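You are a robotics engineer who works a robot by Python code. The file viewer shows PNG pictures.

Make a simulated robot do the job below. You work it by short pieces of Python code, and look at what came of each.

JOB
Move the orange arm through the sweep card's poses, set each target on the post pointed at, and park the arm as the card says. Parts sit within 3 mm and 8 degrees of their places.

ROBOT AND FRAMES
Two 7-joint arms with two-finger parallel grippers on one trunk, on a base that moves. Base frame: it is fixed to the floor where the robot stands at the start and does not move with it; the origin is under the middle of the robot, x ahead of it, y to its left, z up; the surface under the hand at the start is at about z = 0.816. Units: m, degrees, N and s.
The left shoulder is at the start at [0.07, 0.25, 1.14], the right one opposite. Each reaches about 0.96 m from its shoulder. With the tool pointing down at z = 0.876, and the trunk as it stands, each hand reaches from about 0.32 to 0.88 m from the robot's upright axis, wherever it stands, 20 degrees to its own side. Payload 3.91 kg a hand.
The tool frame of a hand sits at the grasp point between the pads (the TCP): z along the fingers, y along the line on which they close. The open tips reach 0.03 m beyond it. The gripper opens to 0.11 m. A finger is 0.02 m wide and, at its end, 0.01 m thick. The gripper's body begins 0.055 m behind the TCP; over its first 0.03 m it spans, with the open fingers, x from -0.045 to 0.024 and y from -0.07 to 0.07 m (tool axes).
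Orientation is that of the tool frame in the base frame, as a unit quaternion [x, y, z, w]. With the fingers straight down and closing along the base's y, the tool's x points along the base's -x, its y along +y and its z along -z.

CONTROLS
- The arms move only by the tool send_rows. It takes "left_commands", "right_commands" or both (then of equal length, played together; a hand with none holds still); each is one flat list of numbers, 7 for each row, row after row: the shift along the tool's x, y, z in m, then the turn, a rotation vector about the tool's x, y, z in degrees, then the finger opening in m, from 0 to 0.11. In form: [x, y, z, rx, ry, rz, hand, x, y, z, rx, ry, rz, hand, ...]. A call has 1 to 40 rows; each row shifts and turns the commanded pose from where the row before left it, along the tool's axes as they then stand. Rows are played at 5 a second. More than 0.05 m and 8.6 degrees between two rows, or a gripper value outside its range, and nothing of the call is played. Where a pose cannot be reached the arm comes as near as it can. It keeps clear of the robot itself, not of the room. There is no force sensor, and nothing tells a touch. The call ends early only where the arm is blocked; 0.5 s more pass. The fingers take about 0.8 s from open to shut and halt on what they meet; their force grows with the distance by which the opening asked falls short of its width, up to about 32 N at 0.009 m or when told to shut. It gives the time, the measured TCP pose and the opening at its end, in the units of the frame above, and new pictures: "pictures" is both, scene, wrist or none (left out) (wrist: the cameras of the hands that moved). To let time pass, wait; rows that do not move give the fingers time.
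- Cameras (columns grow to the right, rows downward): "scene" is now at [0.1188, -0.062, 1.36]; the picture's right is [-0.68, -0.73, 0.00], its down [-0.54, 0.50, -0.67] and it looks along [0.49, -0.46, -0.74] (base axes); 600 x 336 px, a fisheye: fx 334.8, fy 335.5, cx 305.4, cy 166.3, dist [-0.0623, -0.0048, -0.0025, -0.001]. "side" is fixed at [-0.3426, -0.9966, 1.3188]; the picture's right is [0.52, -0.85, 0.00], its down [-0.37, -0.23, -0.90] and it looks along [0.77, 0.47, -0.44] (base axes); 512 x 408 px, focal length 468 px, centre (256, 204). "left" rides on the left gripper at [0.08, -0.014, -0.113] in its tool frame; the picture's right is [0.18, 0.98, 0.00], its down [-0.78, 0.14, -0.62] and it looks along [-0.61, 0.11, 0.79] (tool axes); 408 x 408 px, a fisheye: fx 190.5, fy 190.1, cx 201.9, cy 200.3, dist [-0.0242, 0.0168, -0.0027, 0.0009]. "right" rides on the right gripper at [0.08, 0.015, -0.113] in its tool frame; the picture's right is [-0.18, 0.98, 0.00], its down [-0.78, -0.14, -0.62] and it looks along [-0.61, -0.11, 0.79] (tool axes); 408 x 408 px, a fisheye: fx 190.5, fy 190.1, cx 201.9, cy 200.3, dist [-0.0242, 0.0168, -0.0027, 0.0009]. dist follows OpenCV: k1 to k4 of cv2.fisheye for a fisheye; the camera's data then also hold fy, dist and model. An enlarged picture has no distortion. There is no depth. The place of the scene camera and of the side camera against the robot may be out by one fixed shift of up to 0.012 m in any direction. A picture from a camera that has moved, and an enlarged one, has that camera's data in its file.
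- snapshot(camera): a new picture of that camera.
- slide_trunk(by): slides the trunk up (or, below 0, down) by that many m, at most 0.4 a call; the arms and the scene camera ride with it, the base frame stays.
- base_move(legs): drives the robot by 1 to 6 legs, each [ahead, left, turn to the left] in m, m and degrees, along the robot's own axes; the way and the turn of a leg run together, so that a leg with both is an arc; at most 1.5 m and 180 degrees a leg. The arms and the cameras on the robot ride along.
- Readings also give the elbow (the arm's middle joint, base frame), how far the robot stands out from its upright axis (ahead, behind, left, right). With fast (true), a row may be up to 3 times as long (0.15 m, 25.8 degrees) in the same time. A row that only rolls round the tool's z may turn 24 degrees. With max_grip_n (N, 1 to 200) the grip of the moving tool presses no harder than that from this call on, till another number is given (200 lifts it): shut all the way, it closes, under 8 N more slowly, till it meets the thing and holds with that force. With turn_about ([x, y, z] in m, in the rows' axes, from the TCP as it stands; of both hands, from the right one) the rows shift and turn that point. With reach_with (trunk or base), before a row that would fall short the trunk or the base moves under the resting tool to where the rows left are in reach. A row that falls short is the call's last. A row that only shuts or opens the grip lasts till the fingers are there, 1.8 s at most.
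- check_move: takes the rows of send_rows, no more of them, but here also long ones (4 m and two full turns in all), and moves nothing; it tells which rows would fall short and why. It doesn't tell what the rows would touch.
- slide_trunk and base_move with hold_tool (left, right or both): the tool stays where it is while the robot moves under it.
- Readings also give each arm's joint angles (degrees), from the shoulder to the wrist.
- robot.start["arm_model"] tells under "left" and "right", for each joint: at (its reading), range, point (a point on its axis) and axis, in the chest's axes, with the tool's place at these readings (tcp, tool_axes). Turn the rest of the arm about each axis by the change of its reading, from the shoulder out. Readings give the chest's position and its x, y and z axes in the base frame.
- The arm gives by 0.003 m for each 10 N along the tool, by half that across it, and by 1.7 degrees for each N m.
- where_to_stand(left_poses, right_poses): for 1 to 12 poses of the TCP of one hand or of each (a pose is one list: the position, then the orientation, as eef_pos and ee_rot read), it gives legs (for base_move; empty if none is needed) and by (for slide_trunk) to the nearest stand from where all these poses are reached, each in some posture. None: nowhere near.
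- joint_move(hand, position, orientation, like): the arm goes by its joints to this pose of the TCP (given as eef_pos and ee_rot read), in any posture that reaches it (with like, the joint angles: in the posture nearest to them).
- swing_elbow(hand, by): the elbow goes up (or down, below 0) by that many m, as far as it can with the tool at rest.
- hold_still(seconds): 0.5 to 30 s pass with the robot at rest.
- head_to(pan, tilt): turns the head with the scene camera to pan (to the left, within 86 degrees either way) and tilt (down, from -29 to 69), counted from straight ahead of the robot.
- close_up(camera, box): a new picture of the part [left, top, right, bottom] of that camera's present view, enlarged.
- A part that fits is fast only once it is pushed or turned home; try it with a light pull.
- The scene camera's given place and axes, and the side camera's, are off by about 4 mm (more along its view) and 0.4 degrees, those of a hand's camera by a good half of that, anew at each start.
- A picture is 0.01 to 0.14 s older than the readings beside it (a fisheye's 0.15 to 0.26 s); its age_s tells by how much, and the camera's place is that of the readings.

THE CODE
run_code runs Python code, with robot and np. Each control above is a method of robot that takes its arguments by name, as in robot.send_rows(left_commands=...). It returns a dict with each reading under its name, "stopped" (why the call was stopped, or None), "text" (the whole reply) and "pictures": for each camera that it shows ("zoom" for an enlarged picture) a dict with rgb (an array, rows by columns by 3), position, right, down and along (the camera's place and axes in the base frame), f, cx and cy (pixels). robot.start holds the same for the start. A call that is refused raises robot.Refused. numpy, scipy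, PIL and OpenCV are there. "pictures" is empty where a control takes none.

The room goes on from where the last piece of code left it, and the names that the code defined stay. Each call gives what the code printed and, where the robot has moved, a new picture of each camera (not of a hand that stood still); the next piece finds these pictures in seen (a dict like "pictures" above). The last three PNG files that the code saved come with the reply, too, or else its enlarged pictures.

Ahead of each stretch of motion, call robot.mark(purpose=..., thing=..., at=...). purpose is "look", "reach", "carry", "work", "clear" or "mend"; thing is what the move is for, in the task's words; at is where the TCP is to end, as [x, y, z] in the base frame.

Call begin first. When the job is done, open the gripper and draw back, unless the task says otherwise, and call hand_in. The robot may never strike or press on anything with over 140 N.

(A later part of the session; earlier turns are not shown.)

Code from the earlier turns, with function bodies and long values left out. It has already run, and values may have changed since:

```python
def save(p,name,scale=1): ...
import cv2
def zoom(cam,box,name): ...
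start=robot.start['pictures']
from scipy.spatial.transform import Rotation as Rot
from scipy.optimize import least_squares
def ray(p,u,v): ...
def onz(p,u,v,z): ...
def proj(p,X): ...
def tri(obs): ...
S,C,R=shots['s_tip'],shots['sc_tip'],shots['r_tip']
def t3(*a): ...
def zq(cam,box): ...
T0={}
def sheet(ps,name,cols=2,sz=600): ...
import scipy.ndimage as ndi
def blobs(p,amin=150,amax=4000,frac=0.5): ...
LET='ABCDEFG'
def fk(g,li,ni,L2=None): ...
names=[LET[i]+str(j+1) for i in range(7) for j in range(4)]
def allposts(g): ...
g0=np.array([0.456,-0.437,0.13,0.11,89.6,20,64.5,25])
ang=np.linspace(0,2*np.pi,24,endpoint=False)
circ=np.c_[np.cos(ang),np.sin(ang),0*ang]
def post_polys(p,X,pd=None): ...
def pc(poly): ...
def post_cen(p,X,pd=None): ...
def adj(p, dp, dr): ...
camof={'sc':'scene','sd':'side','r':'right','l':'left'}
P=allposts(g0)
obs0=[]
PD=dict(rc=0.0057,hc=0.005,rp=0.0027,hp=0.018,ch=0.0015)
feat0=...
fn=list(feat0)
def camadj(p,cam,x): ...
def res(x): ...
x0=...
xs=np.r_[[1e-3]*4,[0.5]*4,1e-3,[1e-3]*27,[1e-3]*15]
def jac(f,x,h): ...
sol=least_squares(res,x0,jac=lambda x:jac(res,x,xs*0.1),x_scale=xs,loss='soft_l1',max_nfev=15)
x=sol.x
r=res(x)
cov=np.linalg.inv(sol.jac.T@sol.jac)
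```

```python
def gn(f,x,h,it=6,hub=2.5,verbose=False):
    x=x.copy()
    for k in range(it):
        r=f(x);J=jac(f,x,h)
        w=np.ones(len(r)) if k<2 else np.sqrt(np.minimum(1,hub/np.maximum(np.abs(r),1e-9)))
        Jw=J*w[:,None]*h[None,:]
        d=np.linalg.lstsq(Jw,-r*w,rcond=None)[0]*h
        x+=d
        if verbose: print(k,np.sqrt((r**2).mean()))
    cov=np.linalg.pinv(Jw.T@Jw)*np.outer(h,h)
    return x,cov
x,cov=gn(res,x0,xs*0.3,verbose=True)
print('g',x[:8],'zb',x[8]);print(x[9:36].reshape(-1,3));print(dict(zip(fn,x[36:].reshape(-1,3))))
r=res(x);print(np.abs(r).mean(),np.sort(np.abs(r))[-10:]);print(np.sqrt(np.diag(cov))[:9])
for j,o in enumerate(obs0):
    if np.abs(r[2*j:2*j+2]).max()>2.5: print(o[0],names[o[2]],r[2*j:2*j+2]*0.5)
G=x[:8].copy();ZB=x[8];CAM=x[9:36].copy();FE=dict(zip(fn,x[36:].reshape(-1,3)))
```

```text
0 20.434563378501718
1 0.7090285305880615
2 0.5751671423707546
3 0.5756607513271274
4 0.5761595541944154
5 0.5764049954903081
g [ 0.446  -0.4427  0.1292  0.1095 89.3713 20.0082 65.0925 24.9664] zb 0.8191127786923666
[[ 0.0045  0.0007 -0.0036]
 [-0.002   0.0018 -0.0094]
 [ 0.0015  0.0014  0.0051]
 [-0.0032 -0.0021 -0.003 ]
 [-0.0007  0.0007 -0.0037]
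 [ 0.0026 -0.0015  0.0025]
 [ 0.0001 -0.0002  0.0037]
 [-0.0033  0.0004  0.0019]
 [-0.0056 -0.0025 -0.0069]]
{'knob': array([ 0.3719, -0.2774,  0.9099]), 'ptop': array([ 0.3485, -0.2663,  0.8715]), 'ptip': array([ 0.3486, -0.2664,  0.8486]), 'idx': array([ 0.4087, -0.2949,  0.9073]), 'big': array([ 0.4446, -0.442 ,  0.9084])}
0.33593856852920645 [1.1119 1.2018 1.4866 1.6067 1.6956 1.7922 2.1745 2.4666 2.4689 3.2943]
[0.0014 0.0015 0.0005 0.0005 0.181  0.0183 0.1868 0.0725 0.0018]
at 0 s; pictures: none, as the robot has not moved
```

```python
def res2(x):
    return np.r_[res(x),(x[2]-0.13)/0.0002,(x[3]-0.11)/0.0002,(x[5]-20)/0.01,(x[6]-65)/0.1,(x[7]-25)/0.02]
x,cov=gn(res2,x,xs*0.3,it=4)
print('g',x[:8],'zb',x[8]);print(x[9:36].reshape(-1,3));print(dict(zip(fn,x[36:].reshape(-1,3))),np.abs(res2(x)).mean())
G=x[:8].copy();ZB=x[8];CAM=x[9:36].copy();FE=dict(zip(fn,x[36:].reshape(-1,3)))
T0['scL']=zq('scene',[80,145,180,245]);T0['scR']=zq('scene',[400,85,510,195]);T0['scM']=zq('scene',[245,60,375,190])
T0['sdB']=zq('side',[225,100,310,168]);T0['sdL']=zq('side',[125,105,215,177])
sheet([T0['scL'],T0['scR'],T0['sdB'],T0['sdL']],'a.png')
T0['lc']=zq('left',[140,80,240,205]);T0['lb']=zq('left',[0,110,130,260]);T0['rc']=zq('right',[15,80,100,175])
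sheet([T0['lc'],T0['lb'],T0['rc']],'b.png',3)
save(zq('scene',[50,80,130,160]),'c.png')
```

```text
g [ 0.4466 -0.4439  0.1299  0.1099 89.4429 20.0007 65.0083 24.9966] zb 0.8169177389784044
[[ 0.0024  0.001  -0.0042]
 [-0.0024  0.0016 -0.0093]
 [ 0.0026  0.0025  0.0032]
 [-0.0031 -0.0019 -0.0029]
 [-0.0013  0.0006 -0.0036]
 [ 0.0028 -0.0022  0.0022]
 [ 0.0007  0.0002  0.0042]
 [-0.0036  0.001   0.002 ]
 [-0.0076 -0.0039 -0.0066]]
{'knob': array([ 0.3721, -0.2777,  0.9081]), 'ptop': array([ 0.3486, -0.2666,  0.8696]), 'ptip': array([ 0.3487, -0.2667,  0.8465]), 'idx': array([ 0.409 , -0.2954,  0.9055]), 'big': array([ 0.4451, -0.4431,  0.9066])} 0.3462930974385488
at 0 s; pictures: a.png, b.png, c.png
```

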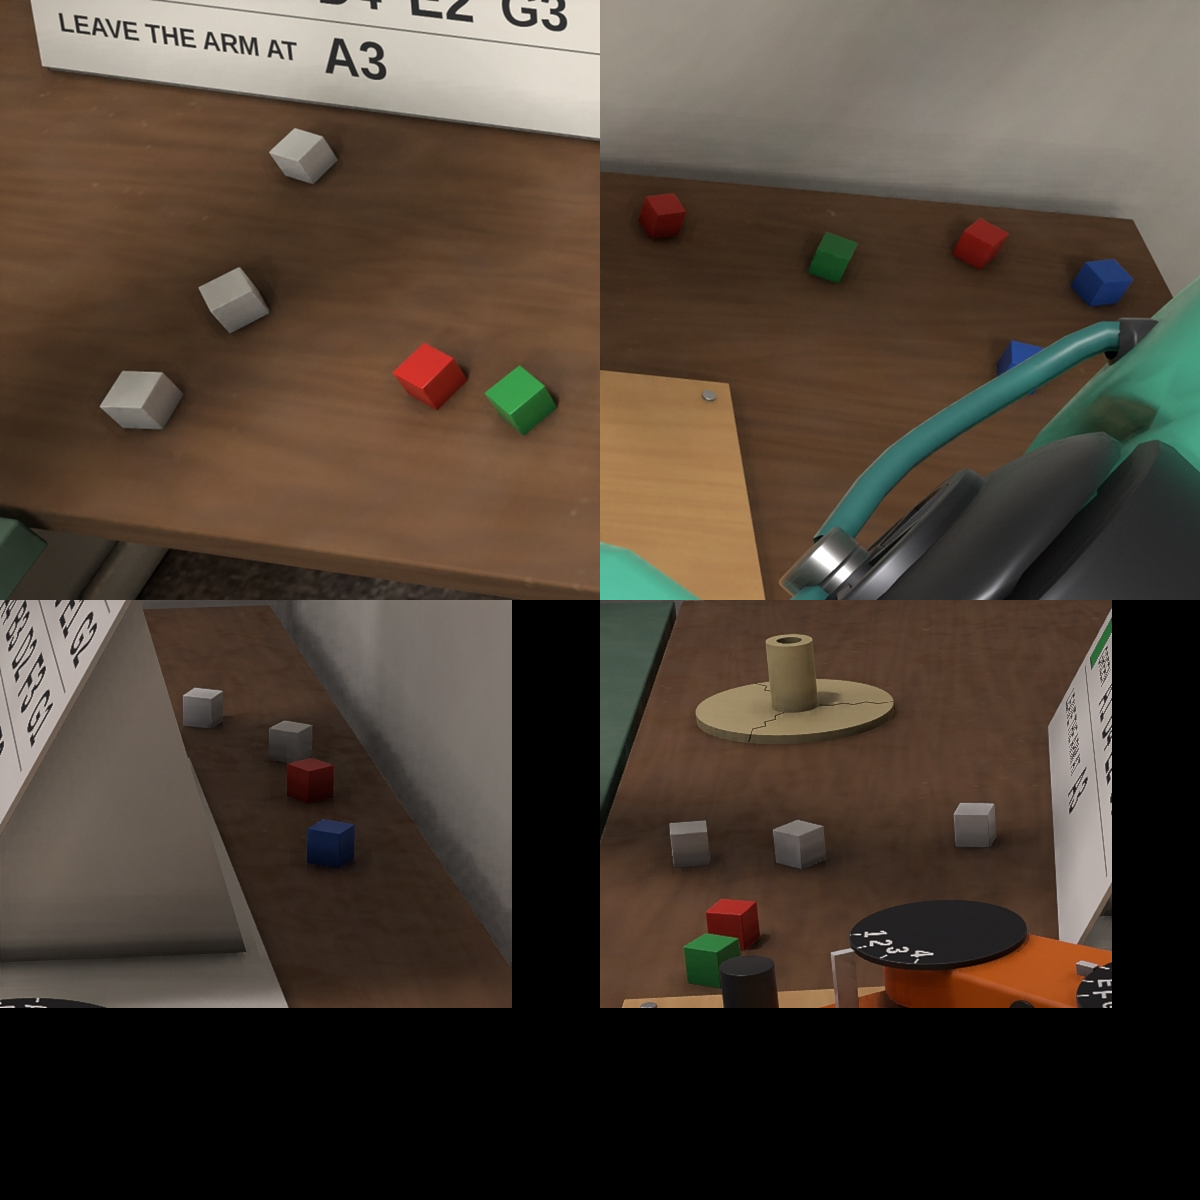

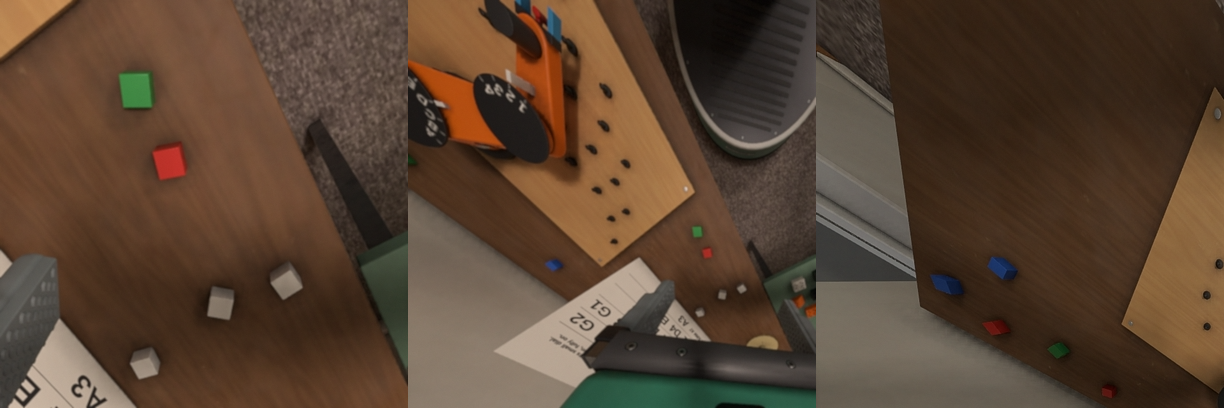

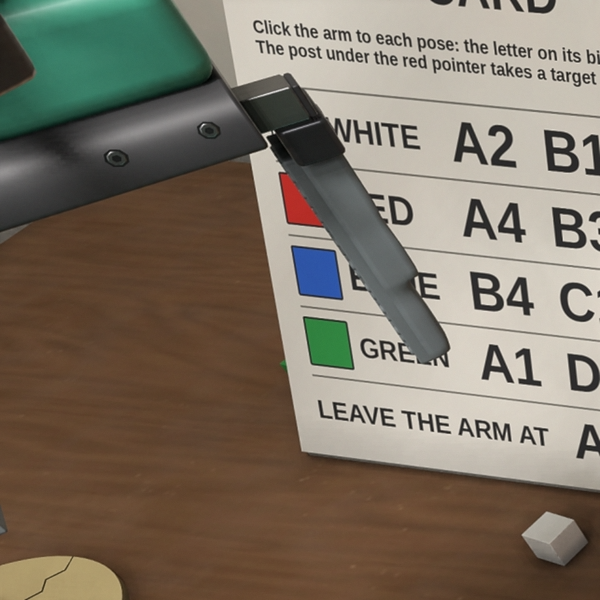

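```python
def K(p,cam): return camadj(p,cam,CAM)
sc=lambda k:K(T0[k],'scene');sd=lambda k:K(T0[k],'side');lf=lambda k:K(T0[k],'left');rt=lambda k:K(T0[k],'right')
print('green top',tri([(sc('scL'),514,392),(sd('sdL'),113,341),(lf('lc'),135,91)]))
print('red top',tri([(sc('scL'),423,366),(sd('sdL'),132,306),(lf('lc'),169,163)]))
print('w1',tri([(sc('scL'),296,149),(sd('sdL'),375,208),(lf('lc'),143,366)]))
print('w2',tri([(sc('scL'),227,290),(sd('sdL'),199,228),(lf('lc'),219,306)]))
print('w3',tri([(sc('scL'),130,390),(sd('sdL'),88,228),(lf('lc'),287,284)]))
SC=K(start['scene'],'scene');SD=K(start['side'],'side')
ZT=0.805
for n,(u,v) in dict(blueM=(286,176),greenM=(321,217),redR1=(348,253),greenR=(352,286),blueR1=(318,325),redR2=(388,320),blueR2=(387,353)).items():
    print(n,onz(SD,u,v,0.823))
for n,(u,v) in dict(wB1=(203,93),wB2=(291,126),rB=(310,165),bB=(331,226)).items():
    print(n,onz(sd('sdB'),u,v,0.823))
print('green peek',onz(SC,82.5,127,0.815))
print('card bottom L',onz(SC,82,149,ZT),'R',onz(SC,204,164,ZT),'back R',onz(SC,228,114,ZT),onz(SD,272,168,ZT))
print('card top R',tri([(SC,208,33),(SD,259,76)]),'top L',tri([(SC,79,34),(SD,244,54)]))
print('card back L',onz(sd('sdB'),190,160,ZT))
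print('table',onz(SD,457,388,ZT),onz(SD,268,101,ZT),onz(SD,138,105,ZT),onz(SD,45,400,ZT))
print('board',onz(SD,270,268,ZB),onz(SD,101,278,ZB),onz(SD,128,175,ZB),onz(SC,228,134,ZB))
print('yellow',onz(SD,159,124,ZT))
```

```text
green top (array([ 0.5433, -0.0822,  0.8204]), [0.0013, 0.0015, 0.0002])
red top (array([ 0.5856, -0.0556,  0.8206]), [0.0005, 0.001, 0.0007])
w1 (array([ 0.7742, -0.0633,  0.82  ]), [0.0018, 0.0023, 0.0006])
w2 (array([ 0.6966, -0.0012,  0.8204]), [0.0006, 0.0012, 0.0007])
w3 (array([0.6655, 0.053 , 0.8201]), [0.0003, 0.0009, 0.0011])
blueM [ 0.6823 -0.4629  0.823 ]
greenM [ 0.5155 -0.6413  0.823 ]
redR1 [ 0.4056 -0.7487  0.823 ]
greenR [ 0.3081 -0.7947  0.823 ]
blueR1 [ 0.1851 -0.7871  0.823 ]
redR2 [ 0.2534 -0.8753  0.823 ]
blueR2 [ 0.1827 -0.8961  0.823 ]
wB1 [ 1.154  -0.0899  0.823 ]
wB2 [ 1.1188 -0.1745  0.823 ]
rB [ 1.054  -0.2243  0.823 ]
bB [ 0.9605 -0.2903  0.823 ]
green peek [ 1.0463 -0.0005  0.815 ]
card bottom L [0.9528 0.0259 0.805 ] R [ 0.6341 -0.2373  0.805 ] back R [ 0.7492 -0.3802  0.805 ] [ 0.7518 -0.3801  0.805 ]
card top R (array([ 0.7243, -0.3509,  1.0668]), [0.0011, 0.0011]) top L (array([ 1.0573, -0.0936,  1.0784]), [0.017, 0.017])
card back L [ 1.0761 -0.128   0.805 ]
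table [ 0.1881 -0.9933  0.805 ] [1.4334 0.032  0.805 ] [1.0776 0.4675 0.805 ] [-0.1183 -0.5358  0.805 ]
board [ 0.289  -0.6415  0.8169] [ 0.1011 -0.399   0.8169] [ 0.4742 -0.0876  0.8169] [ 0.6686 -0.3307  0.8169]
yellow [0.9123 0.1987 0.805 ]
at 0 s; pictures: none, as the robot has not moved
```

```python
U=np.array([np.cos(np.radians(39.45)),np.sin(np.radians(39.45))]);W=np.array([U[1],-U[0]])
def uw(X): X=np.asarray(X); return np.array([X[...,0]*U[0]+X[...,1]*U[1],X[...,0]*W[0]+X[...,1]*W[1]]).T
def xy(u,w): return u*U+w*W
save(start['left'],'a.png',3);save(start['right'],'b.png',3);save(start['side'],'c.png',2)
```

```text
at 0 s; pictures: a.png, b.png, c.png
```

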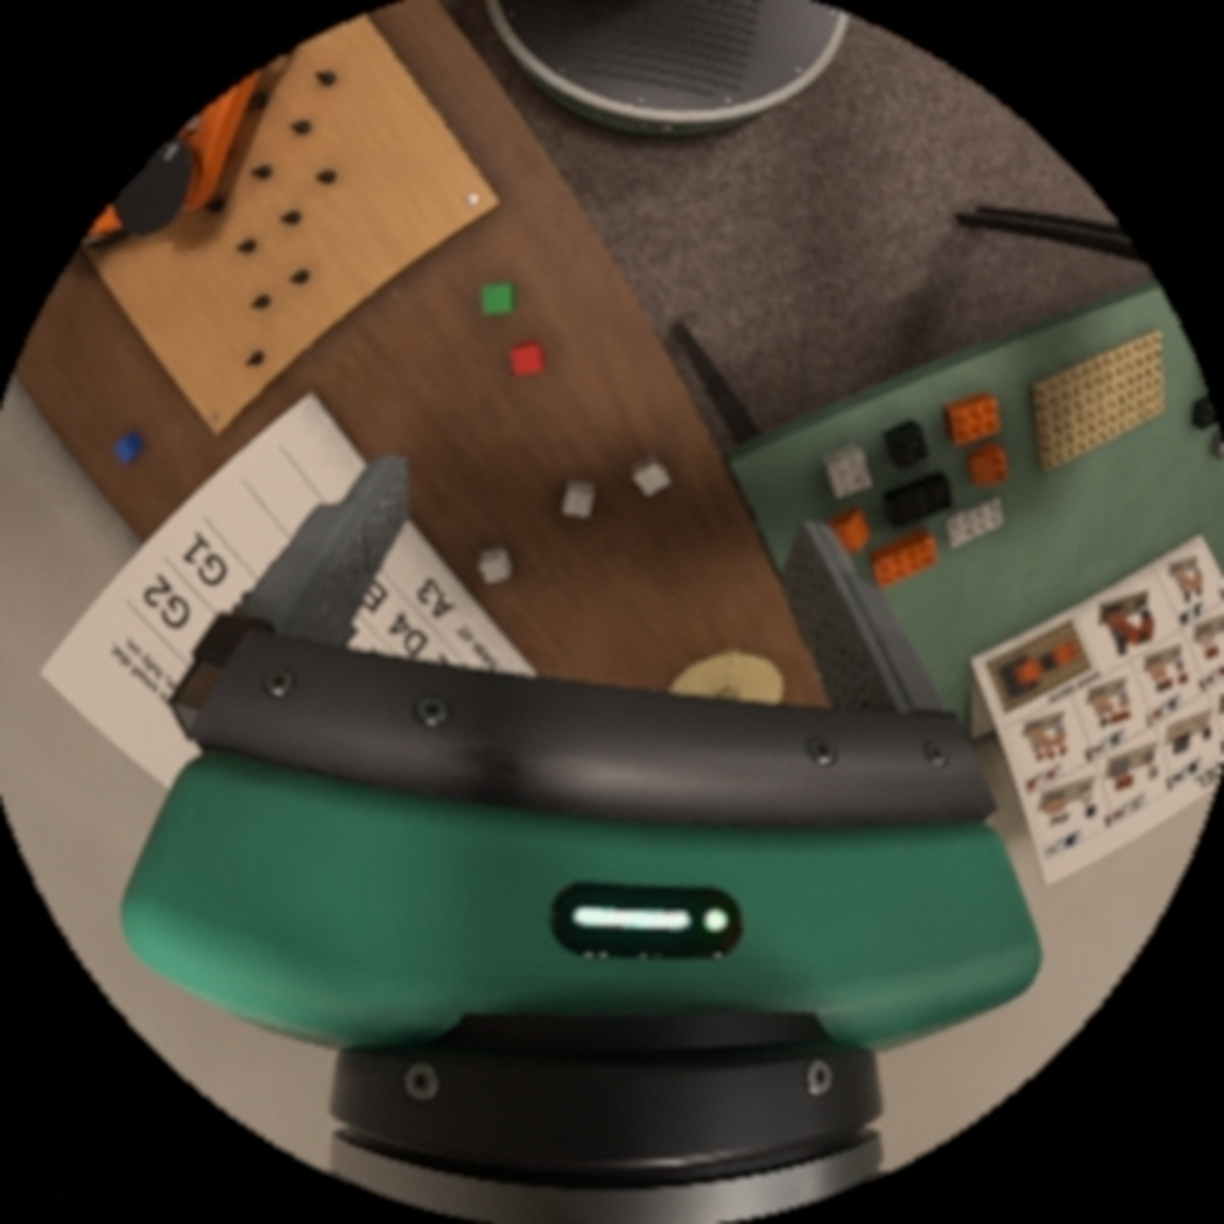

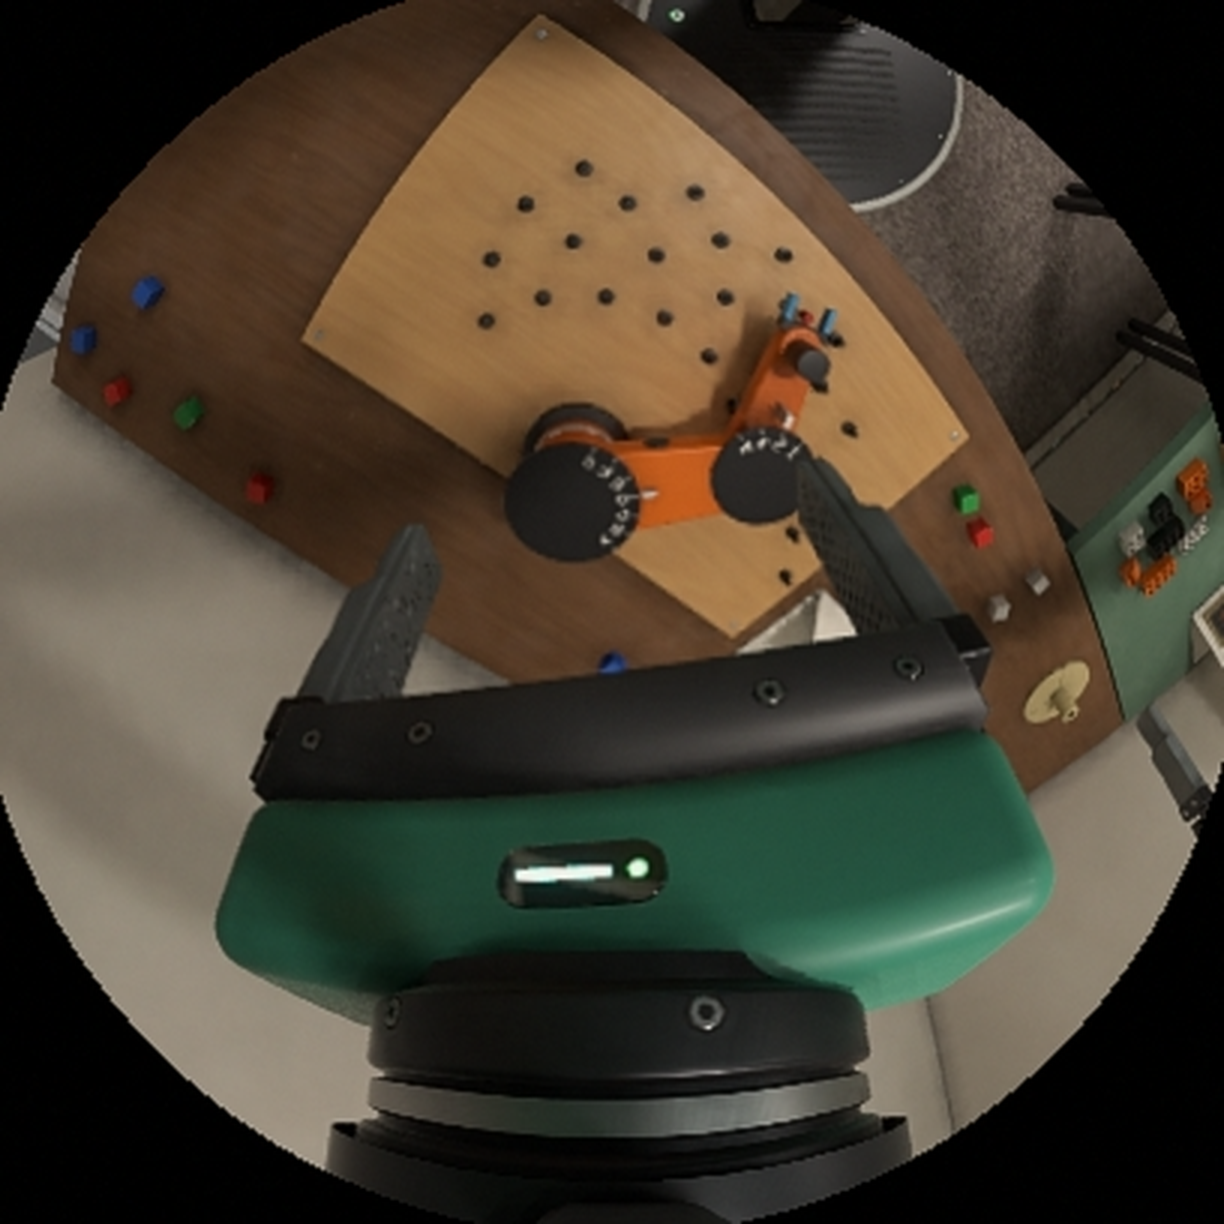

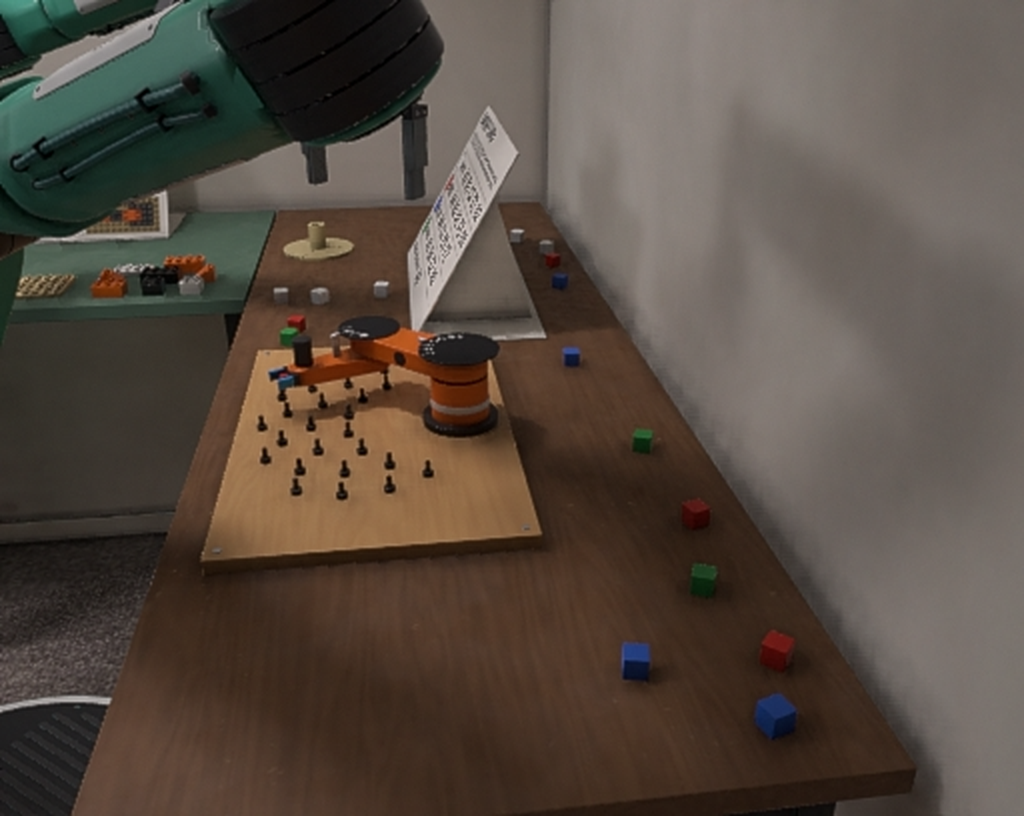

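```python
LF=K(start['left'],'left');RT=K(start['right'],'right');ZT=0.802
print('green tbl',uw(onz(LF,733/3,460/3,ZT)),uw(onz(LF,1158/3,287/3,ZT)),uw(onz(SD,243/2,305/2,ZT)),uw(onz(SD,273/2,211/2,ZT)))
print('legs',uw(onz(LF,678/3,327/3,0)),uw(onz(LF,962/3,217/3,0)),uw(onz(LF,978/3,210/3,0)))
for z in (0.15,0.25,0.3):
    print('base rim',z,[onz(LF,u/3,v/3,z)[:2] for u,v in [(497,30),(560,92),(670,118),(780,92),(838,30)]])
print('table corners',[uw(onz(SD,u/2,v/2,ZT)) for u,v in [(914,770),(541,203),(275,211),(90,780)]])
print('wall corner ray',[uw(onz(SD,u/2,v/2,z)) for u,v,z in [(547,203,0.8),(548,200,0.78)]], uw(SD['position']))
print('floor/wall',uw(onz(SD,5,272,0)),uw(onz(SD,80,266,0)))
print('wall corner',tri([(SD,548/2,100/2),(RT,932/3,1010/3)]))
sheet([zq('scene',[300,0,450,100]),zq('scene',[0,0,130,170])],'a.png')
sheet([zq('side',[0,0,240,120]),zq('side',[400,300,512,408])],'b.png')
```

```text
green tbl [0.5712 0.3172] [ 0.5707 -0.178 ] [0.5387 0.3233] [1.1334 0.3167]
legs [0.6287 0.2909] [ 0.6312 -0.4459] [ 0.6264 -0.4978]
base rim 0.15 [array([ 0.1203, -0.2698]), array([ 0.2369, -0.1391]), array([0.2524, 0.0547]), array([0.1421, 0.2315]), array([-0.0322,  0.309 ])]
base rim 0.25 [array([ 0.1537, -0.2464]), array([ 0.2594, -0.1278]), array([0.2735, 0.0479]), array([0.1735, 0.2083]), array([0.0154, 0.2785])]
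base rim 0.3 [array([ 0.1704, -0.2347]), array([ 0.2707, -0.1222]), array([0.284 , 0.0445]), array([0.1891, 0.1966]), array([0.0392, 0.2633])]
table corners [array([-0.4786,  0.8912]), array([1.1288, 0.8976]), array([1.1328, 0.321 ]), array([-0.4116,  0.3329])]
wall corner ray [array([1.1352, 0.9122]), array([1.2434, 0.9335])] [-0.9048  0.5529]
floor/wall [ 1.1508 -0.4   ] [ 1.1563 -0.0478]
wall corner (array([ 1.3768, -0.0113,  1.0823]), [0.0522, 0.0522])
at 0 s; pictures: a.png, b.png
```

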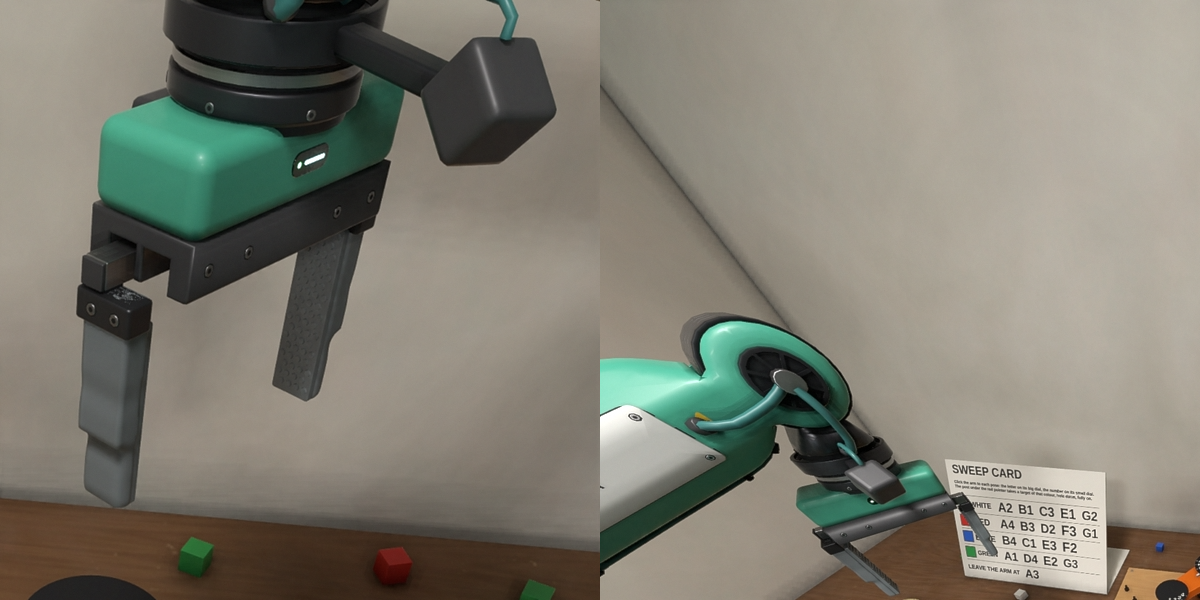

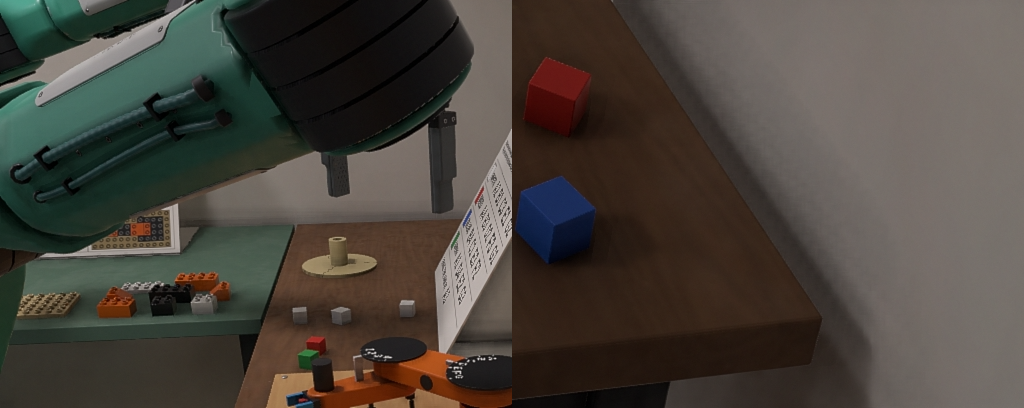

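```python
card={'white':'A2 B1 C3 E1 G2','red':'A4 B3 D2 F3 G1','blue':'B4 C1 E3 F2','green':'A1 D4 E2 G3'}
card={k:v.split() for k,v in card.items()}
seq=sum(card.values(),[])
def li_ni(n): return LET.index(n[0]),int(n[1])-1
def post(n): return fk(G,*li_ni(n))
def segd(p,a,b):
    t=np.clip((p-a)@(b-a)/((b-a)@(b-a)),0,1);return np.linalg.norm(p-a-t*(b-a))
def armclear(pose,p):
    i,j=pose if not isinstance(pose,str) else li_ni(pose)
    e=fk(G,i,j,0);k=fk(G,i,j,0.084);t=fk(G,i,j,0.112)
    return min(segd(p,G[:2],e)-0.023,np.linalg.norm(p-e)-0.036,segd(p,e,k)-0.018,segd(p,k,t)-0.019)
for n in names:
    c=sorted((round(armclear(n,post(m))*1000),m) for m in seq)
    print(n,c[:5])
e=fk(G,3,1,0);print('knob r',np.linalg.norm(FE['knob'][:2]-e),'ptr',np.linalg.norm(FE['ptip'][:2]-e),post('D2'),FE['ptip'])
```

```text
A1 [(-19, 'A1'), (27, 'A2'), (59, 'B1'), (74, 'A4'), (99, 'B4')]
A2 [(-19, 'A2'), (19, 'B1'), (27, 'A1'), (66, 'A4'), (85, 'B3')]
A3 [(27, 'A2'), (27, 'A4'), (36, 'B1'), (39, 'B3'), (62, 'C1')]
A4 [(-19, 'A4'), (24, 'B4'), (27, 'B3'), (66, 'A2'), (66, 'C3')]
B1 [(-19, 'B1'), (1, 'A2'), (31, 'A4'), (49, 'A1'), (59, 'C1')]
B2 [(19, 'C1'), (25, 'A4'), (27, 'B1'), (27, 'B3'), (31, 'A2')]
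B3 [(-19, 'B3'), (-1, 'A4'), (27, 'B4'), (36, 'C1'), (39, 'C3')]
B4 [(-19, 'B4'), (-6, 'A4'), (27, 'B3'), (27, 'C3'), (41, 'A2')]
C1 [(-19, 'C1'), (-13, 'A4'), (8, 'B3'), (31, 'B4'), (43, 'A2')]
C2 [(-16, 'B3'), (-13, 'A4'), (25, 'B4'), (27, 'C1'), (27, 'C3')]
C3 [(-19, 'C3'), (-16, 'A4'), (-1, 'B4'), (12, 'B3'), (23, 'D2')]
C4 [(-13, 'A4'), (-6, 'B4'), (24, 'D4'), (27, 'C3'), (30, 'B3')]
D1 [(-13, 'A4'), (-13, 'B4'), (4, 'B3'), (8, 'C3'), (27, 'D2')]
D2 [(-19, 'D2'), (-16, 'C3'), (-13, 'A4'), (-13, 'B4'), (4, 'B3')]
D3 [(-16, 'B4'), (-13, 'A4'), (4, 'B3'), (12, 'C3'), (23, 'E2')]
D4 [(-19, 'D4'), (-13, 'A4'), (-13, 'B4'), (4, 'B3'), (27, 'E3')]
E1 [(-19, 'E1'), (-13, 'B4'), (1, 'D2'), (4, 'C3'), (27, 'E2')]
E2 [(-19, 'E2'), (-13, 'B4'), (4, 'C3'), (25, 'D4'), (27, 'E1')]
E3 [(-19, 'E3'), (-13, 'B4'), (-1, 'D4'), (4, 'C3'), (23, 'F2')]
E4 [(-13, 'B4'), (-6, 'D4'), (4, 'C3'), (27, 'E3'), (27, 'F3')]
F1 [(-13, 'D4'), (1, 'E2'), (8, 'E3'), (27, 'F2'), (29, 'C3')]
F2 [(-19, 'F2'), (-16, 'E3'), (-13, 'D4'), (19, 'G1'), (27, 'F3')]
F3 [(-19, 'F3'), (-16, 'D4'), (12, 'E3'), (23, 'G2'), (27, 'F2')]
F4 [(-13, 'D4'), (27, 'F3'), (27, 'G3'), (29, 'C3'), (30, 'E3')]
G1 [(-19, 'G1'), (-13, 'D4'), (1, 'F2'), (4, 'E3'), (8, 'F3')]
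G2 [(-19, 'G2'), (-16, 'F3'), (-13, 'D4'), (4, 'E3'), (27, 'G1')]
G3 [(-19, 'G3'), (-13, 'D4'), (4, 'E3'), (12, 'F3'), (27, 'G2')]
G4 [(-13, 'D4'), (4, 'E3'), (27, 'G3'), (30, 'F3'), (41, 'F2')]
knob r 0.08402153971749406 ptr 0.10989753053058184 [ 0.3487 -0.2666] [ 0.3487 -0.2667  0.8465]
at 0 s; pictures: none, as the robot has not moved
```

```python
AM=robot.start['arm_model']
def rotm(a,t):
    a=np.asarray(a,float);a=a/np.linalg.norm(a);Kx=np.array([[0,-a[2],a[1]],[a[2],0,-a[0]],[-a[1],a[0],0]])
    return np.eye(3)+np.sin(t)*Kx+(1-np.cos(t))*Kx@Kx
def armfk(h,q):
    m=AM[h];Rm=np.eye(3);t=np.zeros(3);pts=[];axs=[]
    for i in range(7):
        p=np.array(m['point'][i]);a=np.array(m['axis'][i])
        pts.append(Rm@p+t);axs.append(Rm@a)
        Ri=rotm(a,np.radians(q[i]-m['at'][i]))
        t=t+Rm@(p-Ri@p);Rm=Rm@Ri
    return Rm@np.array(m['tcp'])+t,Rm@np.array(m['tool_axes']).T,np.array(pts),np.array(axs)
def armik(h,pos,Rt,q0,elb=None,it=60,wq=0.0):
    # pos,Rt in chest axes; elb: optional (direction, value) pull on the elbow
    q=np.array(q0,float);lo,hi=np.array(AM[h]['range']).T
    for k in range(it):
        p,Rm,pts,axs=armfk(h,q)
        e=np.r_[pos-p,0.3*Rot.from_matrix(Rt@Rm.T).as_rotvec()]
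        J=np.r_[np.cross(axs,p-pts).T,0.3*axs.T]
        if np.linalg.norm(e)<2e-4: break
        d=J.T@np.linalg.solve(J@J.T+1e-4*np.eye(6),e)
        d*=min(1,0.3/np.abs(d).max())
        q=np.clip(q+np.degrees(d),lo+1,hi-1)
    return q,np.linalg.norm(e)
def Rdown(ax):
    # fingers down, tool x along the heading ax (degrees)
    a=np.radians(ax);x=np.array([np.cos(a),np.sin(a),0]);z=np.array([0,0,-1.]);return np.c_[x,np.cross(z,x),z]
ST=dict(robot.start)
def cur(h): return np.array(ST[h+'_eef_pos']),Rot.from_quat(ST[h+'_ee_rot']).as_matrix()
def rows_from(p0,R0,poses):
    out=[]
    for p,Rm,w in poses:
        out+=list(R0.T@(np.array(p)-p0))+list(np.degrees(Rot.from_matrix(R0.T@Rm).as_rotvec()))+[w]
        p0,R0=np.array(p),Rm
    return [float(v) for v in out]
def fyaw(i,j): return G[4]+G[5]*(i-3)+G[6]+G[7]*(j-1)
ZK=0.917
def kpose(i,j): return np.r_[fk(G,i,j,0.084),ZK],Rdown(fyaw(i,j))
p0,R0=cur('right')
ps=[(*kpose(*li_ni(n)),0.04) for n in ['D2']+seq[:9]]
r=robot.check_move(right_commands=rows_from(p0,R0,ps));print(r['text'])
ch=np.array(ST['chest position'])
for dz in (0,0.1,0.2):
    q=np.array(ST['right_joint angles']);print(dz)
    for n in ['D2','A2','B1','E1','G2','A4','G1','A1','G3','B2']:
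        p,Rm=kpose(*li_ni(n));q,e=armik('right',p-ch-[0,0,dz],Rm,q);print(n,q.round(0),round(e,4),armfk('right',q)[2][3]+ch+[0,0,dz])
```

```text
right hand would fall short: row 5, 6, 7, 10 (row 5: joint 4 at its end (1 is at the shoulder); short by 0.015 m and 2.0 degrees; the last pose is in reach with the trunk moved by 0.05 m; with reach_with the robot looks for a place from which the rows are in reach)
0
D2 [-39. 133.  21. 140. -86.  49. -84.] 0.0 [ 0.2599 -0.5369  1.3469]
A2 [-50. 143.  27. 108. -64.  50. -51.] 0.0001 [ 0.3307 -0.4837  1.3366]
B1 [-50. 146.  28. 112. -65.  48. -39.] 0.0002 [ 0.3376 -0.4659  1.3473]
E1 [-36. 132.  17. 143. -90.  49. -74.] 0.0318 [ 0.2434 -0.5436  1.352 ]
G2 [   9.  126.  -40.  143.  -90.   46. -171.] 0.0421 [ 0.0495 -0.5809  1.3662]
A4 [-46. 130.  27. 118. -76.  56. -96.] 0.0 [ 0.2737 -0.5504  1.3116]
G1 [  12.  122.  -39.  143.  -94.   51. -141.] 0.0841 [ 0.0425 -0.5943  1.3443]
A1 [-56. 141.  35. 101. -66.  57. -28.] 0.0 [ 0.3424 -0.4947  1.3045]
G3 [ -65.   71.   64.  140.  -97.   93. -171.] 0.1873 [-0.0277 -0.6347  1.0856]
B2 [-65. 127.  53. 119. -84.  69. -54.] 0.0002 [ 0.3068 -0.5584  1.2393]
0.1
D2 [ -59.  134.   24.  135. -106.   46.  -71.] 0.0001 [ 0.3218 -0.5345  1.3695]
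A2 [-65. 142.  32. 105. -77.  46. -44.] 0.0002 [ 0.3672 -0.4906  1.362 ]
B1 [-64. 145.  31. 109. -79.  44. -31.] 0.0 [ 0.3788 -0.4697  1.3723]
E1 [ -57.  137.   17.  141. -115.   42.  -56.] 0.0 [ 0.3284 -0.5182  1.3898]
G2 [ -37.  138.  -28.  141. -141.   18. -120.] 0.0001 [ 0.2607 -0.5227  1.4646]
A4 [-54. 146.  13. 115. -74.  31. -94.] 0.0002 [ 0.3526 -0.4701  1.4213]
G1 [ -36.  131.  -23.  143. -136.   29. -100.] 0.0311 [ 0.236  -0.5564  1.4393]
A1 [-65. 146.  29.  97. -68.  44. -27.] 0.002 [ 0.3829 -0.4658  1.3688]
G3 [ -34.  135.  -27.  136. -117.   17. -171.] 0.0002 [ 0.2376 -0.539   1.4627]
B2 [-60. 146.  25. 115. -82.  39. -52.] 0.0 [ 0.3707 -0.467   1.3938]
0.2
D2 [ -65.  146.   15.  127. -127.   31.  -49.] 0.0682 [ 0.3815 -0.4694  1.4662]
A2 [-65. 146.  23.  99. -76.  31. -42.] 0.1063 [ 0.3824 -0.4673  1.4676]
B1 [-65. 146.  26. 103. -85.  32. -26.] 0.1156 [ 0.3827 -0.4666  1.4682]
E1 [ -65.  146.   13.  133. -138.   34.  -33.] 0.0758 [ 0.3811 -0.4701  1.4658]
G2 [ -62.  133.  -14.  132. -163.   23.  -98.] 0.0002 [ 0.3179 -0.5443  1.4541]
A4 [-65. 146.  15. 108. -87.  25. -83.] 0.0533 [ 0.3814 -0.4695  1.4662]
G1 [ -64.  125.   -7.  136. -152.   33.  -87.] 0.0001 [ 0.2842 -0.5784  1.4256]
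A1 [-65. 146.  24.  93. -69.  33. -26.] 0.1279 [ 0.3825 -0.467   1.4678]
G3 [ -52.  117.  -11.  127. -129.   30. -168.] 0.0 [ 0.2221 -0.6091  1.4344]
B2 [-65. 146.  23. 109. -92.  31. -44.] 0.0946 [ 0.3824 -0.4673  1.4677]
at 0 s; pictures: scene, side
```

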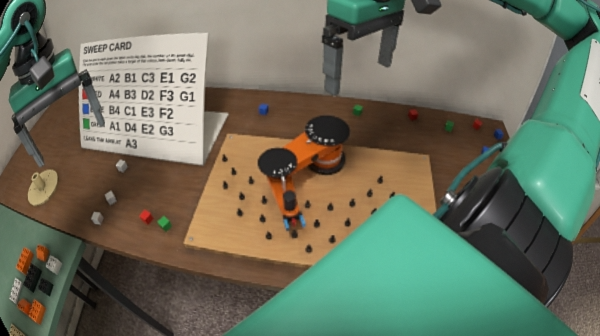

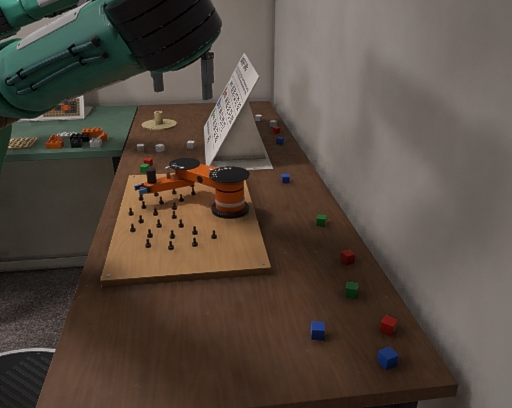

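```python
def cube_pts(c,yaw,s):
    a=np.radians(yaw);Rz=np.array([[np.cos(a),-np.sin(a),0],[np.sin(a),np.cos(a),0],[0,0,1]])
    v=np.array([[i,j,k] for i in(-1,1) for j in(-1,1) for k in(-1,1)])*s/2
    return np.array(c)+v@Rz.T
def cscore(im,col):
    im=im.astype(float)+4;r,g,b=im[...,0],im[...,1],im[...,2];s=r+g+b
    if col=='red': return (r-1.0*g)/s-0.30
    if col=='green': return (g-r)/s-0.03
    if col=='blue': return (b-r)/s-0.05
    if col=='white': return 0.125-(r-b)/s
def cube_edge(p,col,X,rad=0.03):
    c=proj(p,X)[0];m=cscore(cv2.GaussianBlur(p['rgb'],(0,0),0.8),col)>0
    m=ndi.binary_opening(ndi.binary_fill_holes(m),iterations=1)
    lab,n=ndi.label(m)
    if n==0: return None
    best=None
    for i,sl in enumerate(ndi.find_objects(lab)):
        mm=lab==i+1;a=mm.sum()
        if a<80: continue
        cy,cx=ndi.center_of_mass(mm);d=np.hypot(cx-c[0],cy-c[1])
        if best is None or d<best[0]: best=(d,mm)
    if best is None: return None
    ct=max(cv2.findContours(best[1].astype(np.uint8),cv2.RETR_EXTERNAL,cv2.CHAIN_APPROX_NONE)[0],key=len).reshape(-1,2).astype(float)
    return ct[::max(1,len(ct)//70)]
def sd_poly(poly,pts):
    # signed distance to a convex polygon (positive outside)
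    a=poly;b=np.roll(poly,-1,0);d=b-a;n=np.c_[d[:,1],-d[:,0]]/np.maximum(np.linalg.norm(d,axis=1),1e-9)[:,None]
    if ((a.mean(0)-a[0])@n[0])>0: n=-n
    return (np.einsum('ijk,jk->ij',pts[:,None,:]-a[None],n)).max(1)
def hull(P):
    return P[cv2.convexHull(P.astype(np.float32),returnPoints=False).ravel()]
def fit_cube(views,col,X0,s=None,z=None):
    E=[(p,cube_edge(p,col,X0)) for p in views];E=[e for e in E if e[1] is not None]
    o,d=ray(E[0][0],*E[0][1].mean(0));X0=o+d*(X0[2]-o[2])/d[2]
    def f(x):
        return np.concatenate([sd_poly(hull(proj(p,cube_pts([x[0],x[1],z if z else x[3]],x[2],s or x[4]))),e)+0.5 for p,e in E])
    best=min((least_squares(f,[X0[0],X0[1],y,X0[2],0.018],x_scale=[1e-3,1e-3,5,1e-3,1e-3],loss='soft_l1',diff_step=None) for y in (5,35,65)),key=lambda r:r.cost)
    x=best.x;return np.array([x[0],x[1],z if z else x[3]]),x[2]%90,s or x[4],float(np.abs(best.fun).mean())
def zat(cam,X,half=34,base=None):
    p=base or robot.snapshot(camera=cam)['pictures'][cam]
    c=proj(K(p,cam),X)[0];H,Wd=p['rgb'].shape[:2]
    l=int(np.clip(c[0]-half,0,Wd-2*half));t=int(np.clip(c[1]-half,0,H-2*half))
    return zq(cam,[l,t,l+2*half,t+2*half])
cubes={'gF':('green',0.5433,-0.0822),'rF':('red',0.5856,-0.0556),'w1':('white',0.7742,-0.0633),'w2':('white',0.6966,-0.0012),'w3':('white',0.6655,0.053),
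'bM':('blue',0.688,-0.46),'gM':('green',0.52,-0.64),'r1':('red',0.41,-0.748),'gR':('green',0.312,-0.794),'b1':('blue',0.188,-0.786),'r2':('red',0.257,-0.875),'b2':('blue',0.186,-0.896),
'bB':('blue',0.968,-0.286),'rB':('red',1.062,-0.22),'wB2':('white',1.127,-0.17),'wB1':('white',1.163,-0.085)}
CU={}
for n,(col,a,b) in cubes.items():
    X=np.array([a,b,0.811]);v=[K(zat('side',X,base=start['side']),'side')]
    if n in('gF','rF','w1','w2','w3','bM','gM','r1','gR','r2','b2'): v.append(K(zat('scene',X,base=start['scene']),'scene'))
    if len(v)>1: f=fit_cube(v,col,X)
    else: f=fit_cube(v,col,X,s=0.018,z=0.811)
    CU[n]=dict(col=col,p=f[0],yaw=f[1]);print(n,f,uw(f[0]),'yaw vs table',round((f[1]-39.45+45)%90-45))
```

```text
gF (array([ 0.5424, -0.0826,  0.8116]), np.float64(11.009337172627951), np.float64(0.01967691666133806), 1.6390433529270114) [0.3663 0.4084] yaw vs table -28
rF (array([ 0.5853, -0.056 ,  0.8113]), np.float64(20.889751633942588), np.float64(0.01958625658872975), 1.6744776392992968) [0.4164 0.4151] yaw vs table -19
w1 (array([ 0.7748, -0.0635,  0.8115]), np.float64(27.376808796156123), np.float64(0.020115407085395855), 0.4465779420950451) [0.558  0.5413] yaw vs table -12
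w2 (array([ 0.6968, -0.0008,  0.8115]), np.float64(88.66920717230285), np.float64(0.020117340247282966), 0.44467228430914646) [0.5376 0.4434] yaw vs table -41
w3 (array([0.6649, 0.052 , 0.8115]), np.float64(44.31190232095399), np.float64(0.020028734914214367), 0.5521621898449295) [0.5464 0.3824] yaw vs table 5
bM (array([ 0.6901, -0.4577,  0.8115]), np.float64(33.09925064400972), np.float64(0.0197118439789482), 0.5414459212681447) [0.2421 0.7919] yaw vs table -6
gM (array([ 0.5204, -0.6404,  0.8113]), np.float64(16.45779338993796), np.float64(0.01977808217298886), 0.34957923173830563) [-0.0051  0.8252] yaw vs table -23
r1 (array([ 0.4094, -0.7479,  0.8107]), np.float64(58.65455367461576), np.float64(0.01975914904889887), 0.44218331743758743) [-0.1591  0.8376] yaw vs table 19
gR (array([ 0.3124, -0.7932,  0.811 ]), np.float64(14.17486852490579), np.float64(0.019931629607998554), 0.4340682377083587) [-0.2628  0.811 ] yaw vs table -25
b1 (array([ 0.1856, -0.7872,  0.811 ]), np.float64(33.11029139149802), 0.018, 3.3794953910871524) [-0.3569  0.7258] yaw vs table -6
r2 (array([ 0.2553, -0.8767,  0.8108]), np.float64(87.99576442830286), np.float64(0.019806118294348907), 1.1470829307757524) [-0.3599  0.8392] yaw vs table -41
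b2 (array([ 0.1866, -0.8976,  0.8109]), np.float64(57.38167536097269), np.float64(0.019869555085949463), 0.3126775775737893) [-0.4262  0.8116] yaw vs table 18
bB (array([ 0.9659, -0.2871,  0.811 ]), np.float64(77.90348682726022), 0.018, 1.7053666118017332) [0.5634 0.8354] yaw vs table 38
rB (array([ 1.0582, -0.2218,  0.811 ]), np.float64(72.17440995218065), 0.018, 1.1668804493497078) [0.6762 0.8437] yaw vs table 33
wB2 (array([ 1.1267, -0.1693,  0.811 ]), np.float64(75.90476233677383), 0.018, 1.898465545674268) [0.7625 0.8466] yaw vs table 36
wB1 (array([ 1.1607, -0.0851,  0.811 ]), np.float64(79.33624246623211), 0.018, 1.8994212535453863) [0.8422 0.8032] yaw vs table 40
at 0 s; pictures: 064_zoom.png, 065_zoom.png, 066_zoom.png
```

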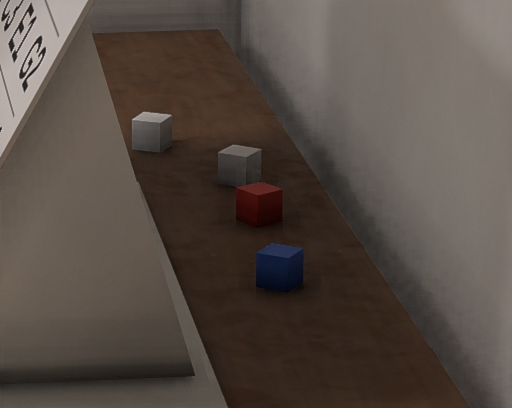

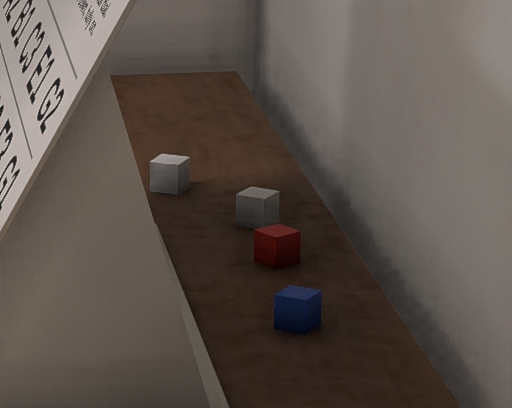

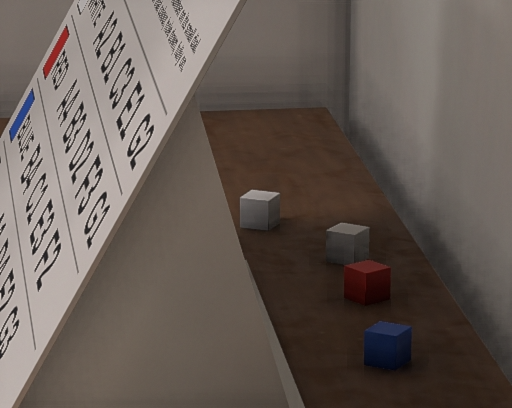

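```python
for n in ['b1','bB','rB','wB2','wB1']:
    X=CU[n]['p'];f=fit_cube([K(zat('side',X,base=start['side']),'side')],CU[n]['col'],X,s=0.02,z=0.811)
    CU[n].update(p=f[0],yaw=f[1]);print(n,f,uw(f[0]),round((f[1]-39.45+45)%90-45))
def upd(r):
    global ST
    for k,v in r.items():
        if k not in('pictures','text'): ST[k]=v
    if r.get('stopped'): print('STOPPED',r['stopped'])
    return r
robot.mark(purpose='reach',thing='knob of the orange arm',at=[0.372,-0.278,0.917])
r=upd(robot.base_move(legs=[[0.03,0.02,-20]]));print(r['text'])
```

```text
b1 (array([ 0.1857, -0.7871,  0.811 ]), np.float64(26.072951777354845), 0.02, 0.524469019868904) [-0.3568  0.7258] -13
bB (array([ 0.9659, -0.2872,  0.811 ]), np.float64(5.185214174438044), 0.02, 0.28456619190226273) [0.5634 0.8355] -34
rB (array([ 1.059 , -0.2214,  0.811 ]), np.float64(59.08759911586184), 0.02, 1.4317750287865998) [0.677  0.8439] 20
wB2 (array([ 1.1264, -0.1694,  0.811 ]), np.float64(89.07059757345446), 0.02, 0.5095838872909274) [0.7622 0.8466] -40
wB1 (array([ 1.1612, -0.0848,  0.811 ]), np.float64(7.9035397902808455), 0.02, 0.3974355768889898) [0.8428 0.8033] -32
time_s: 1.8
left_eef_pos: [0.5562, -0.1813, 1.1155]
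left_ee_rot: [0.175, 0.985, 0.001, -0.001]
left_width: 0.1101
left_joint angles: [97.5, 15.4, -74.8, 90.5, -82.4, 107.1, -102.8]
left_elbow: [0.5795, 0.1712, 1.1966]
right_eef_pos: [0.2273, -0.4848, 1.126]
right_ee_rot: [0.175, 0.985, 0.002, 0.0]
right_width: 0.1102
right_joint angles: [11.6, 108.1, 11.8, 129.5, -61.0, 96.0, -139.0]
right_elbow: [-0.125, -0.5964, 1.2698]
trunk travel left (down, up): [-0.575, 0.365]
robot x, y, heading: [0.032, 0.0163, -20.1]
stands out: [0.605, 0.29, 0.409, 0.716]
chest position: [0.0363, 0.0116, 1.1398]
chest axes: [[0.9385, -0.3453, -0.0031], [0.3453, 0.9385, 0.0018], [0.0023, -0.0027, 1.0]]
head pan, tilt: [-42.9, 47.5]
at 2 s; pictures: scene, right, left, side, 069_zoom.png, 070_zoom.png, 071_zoom.png
```

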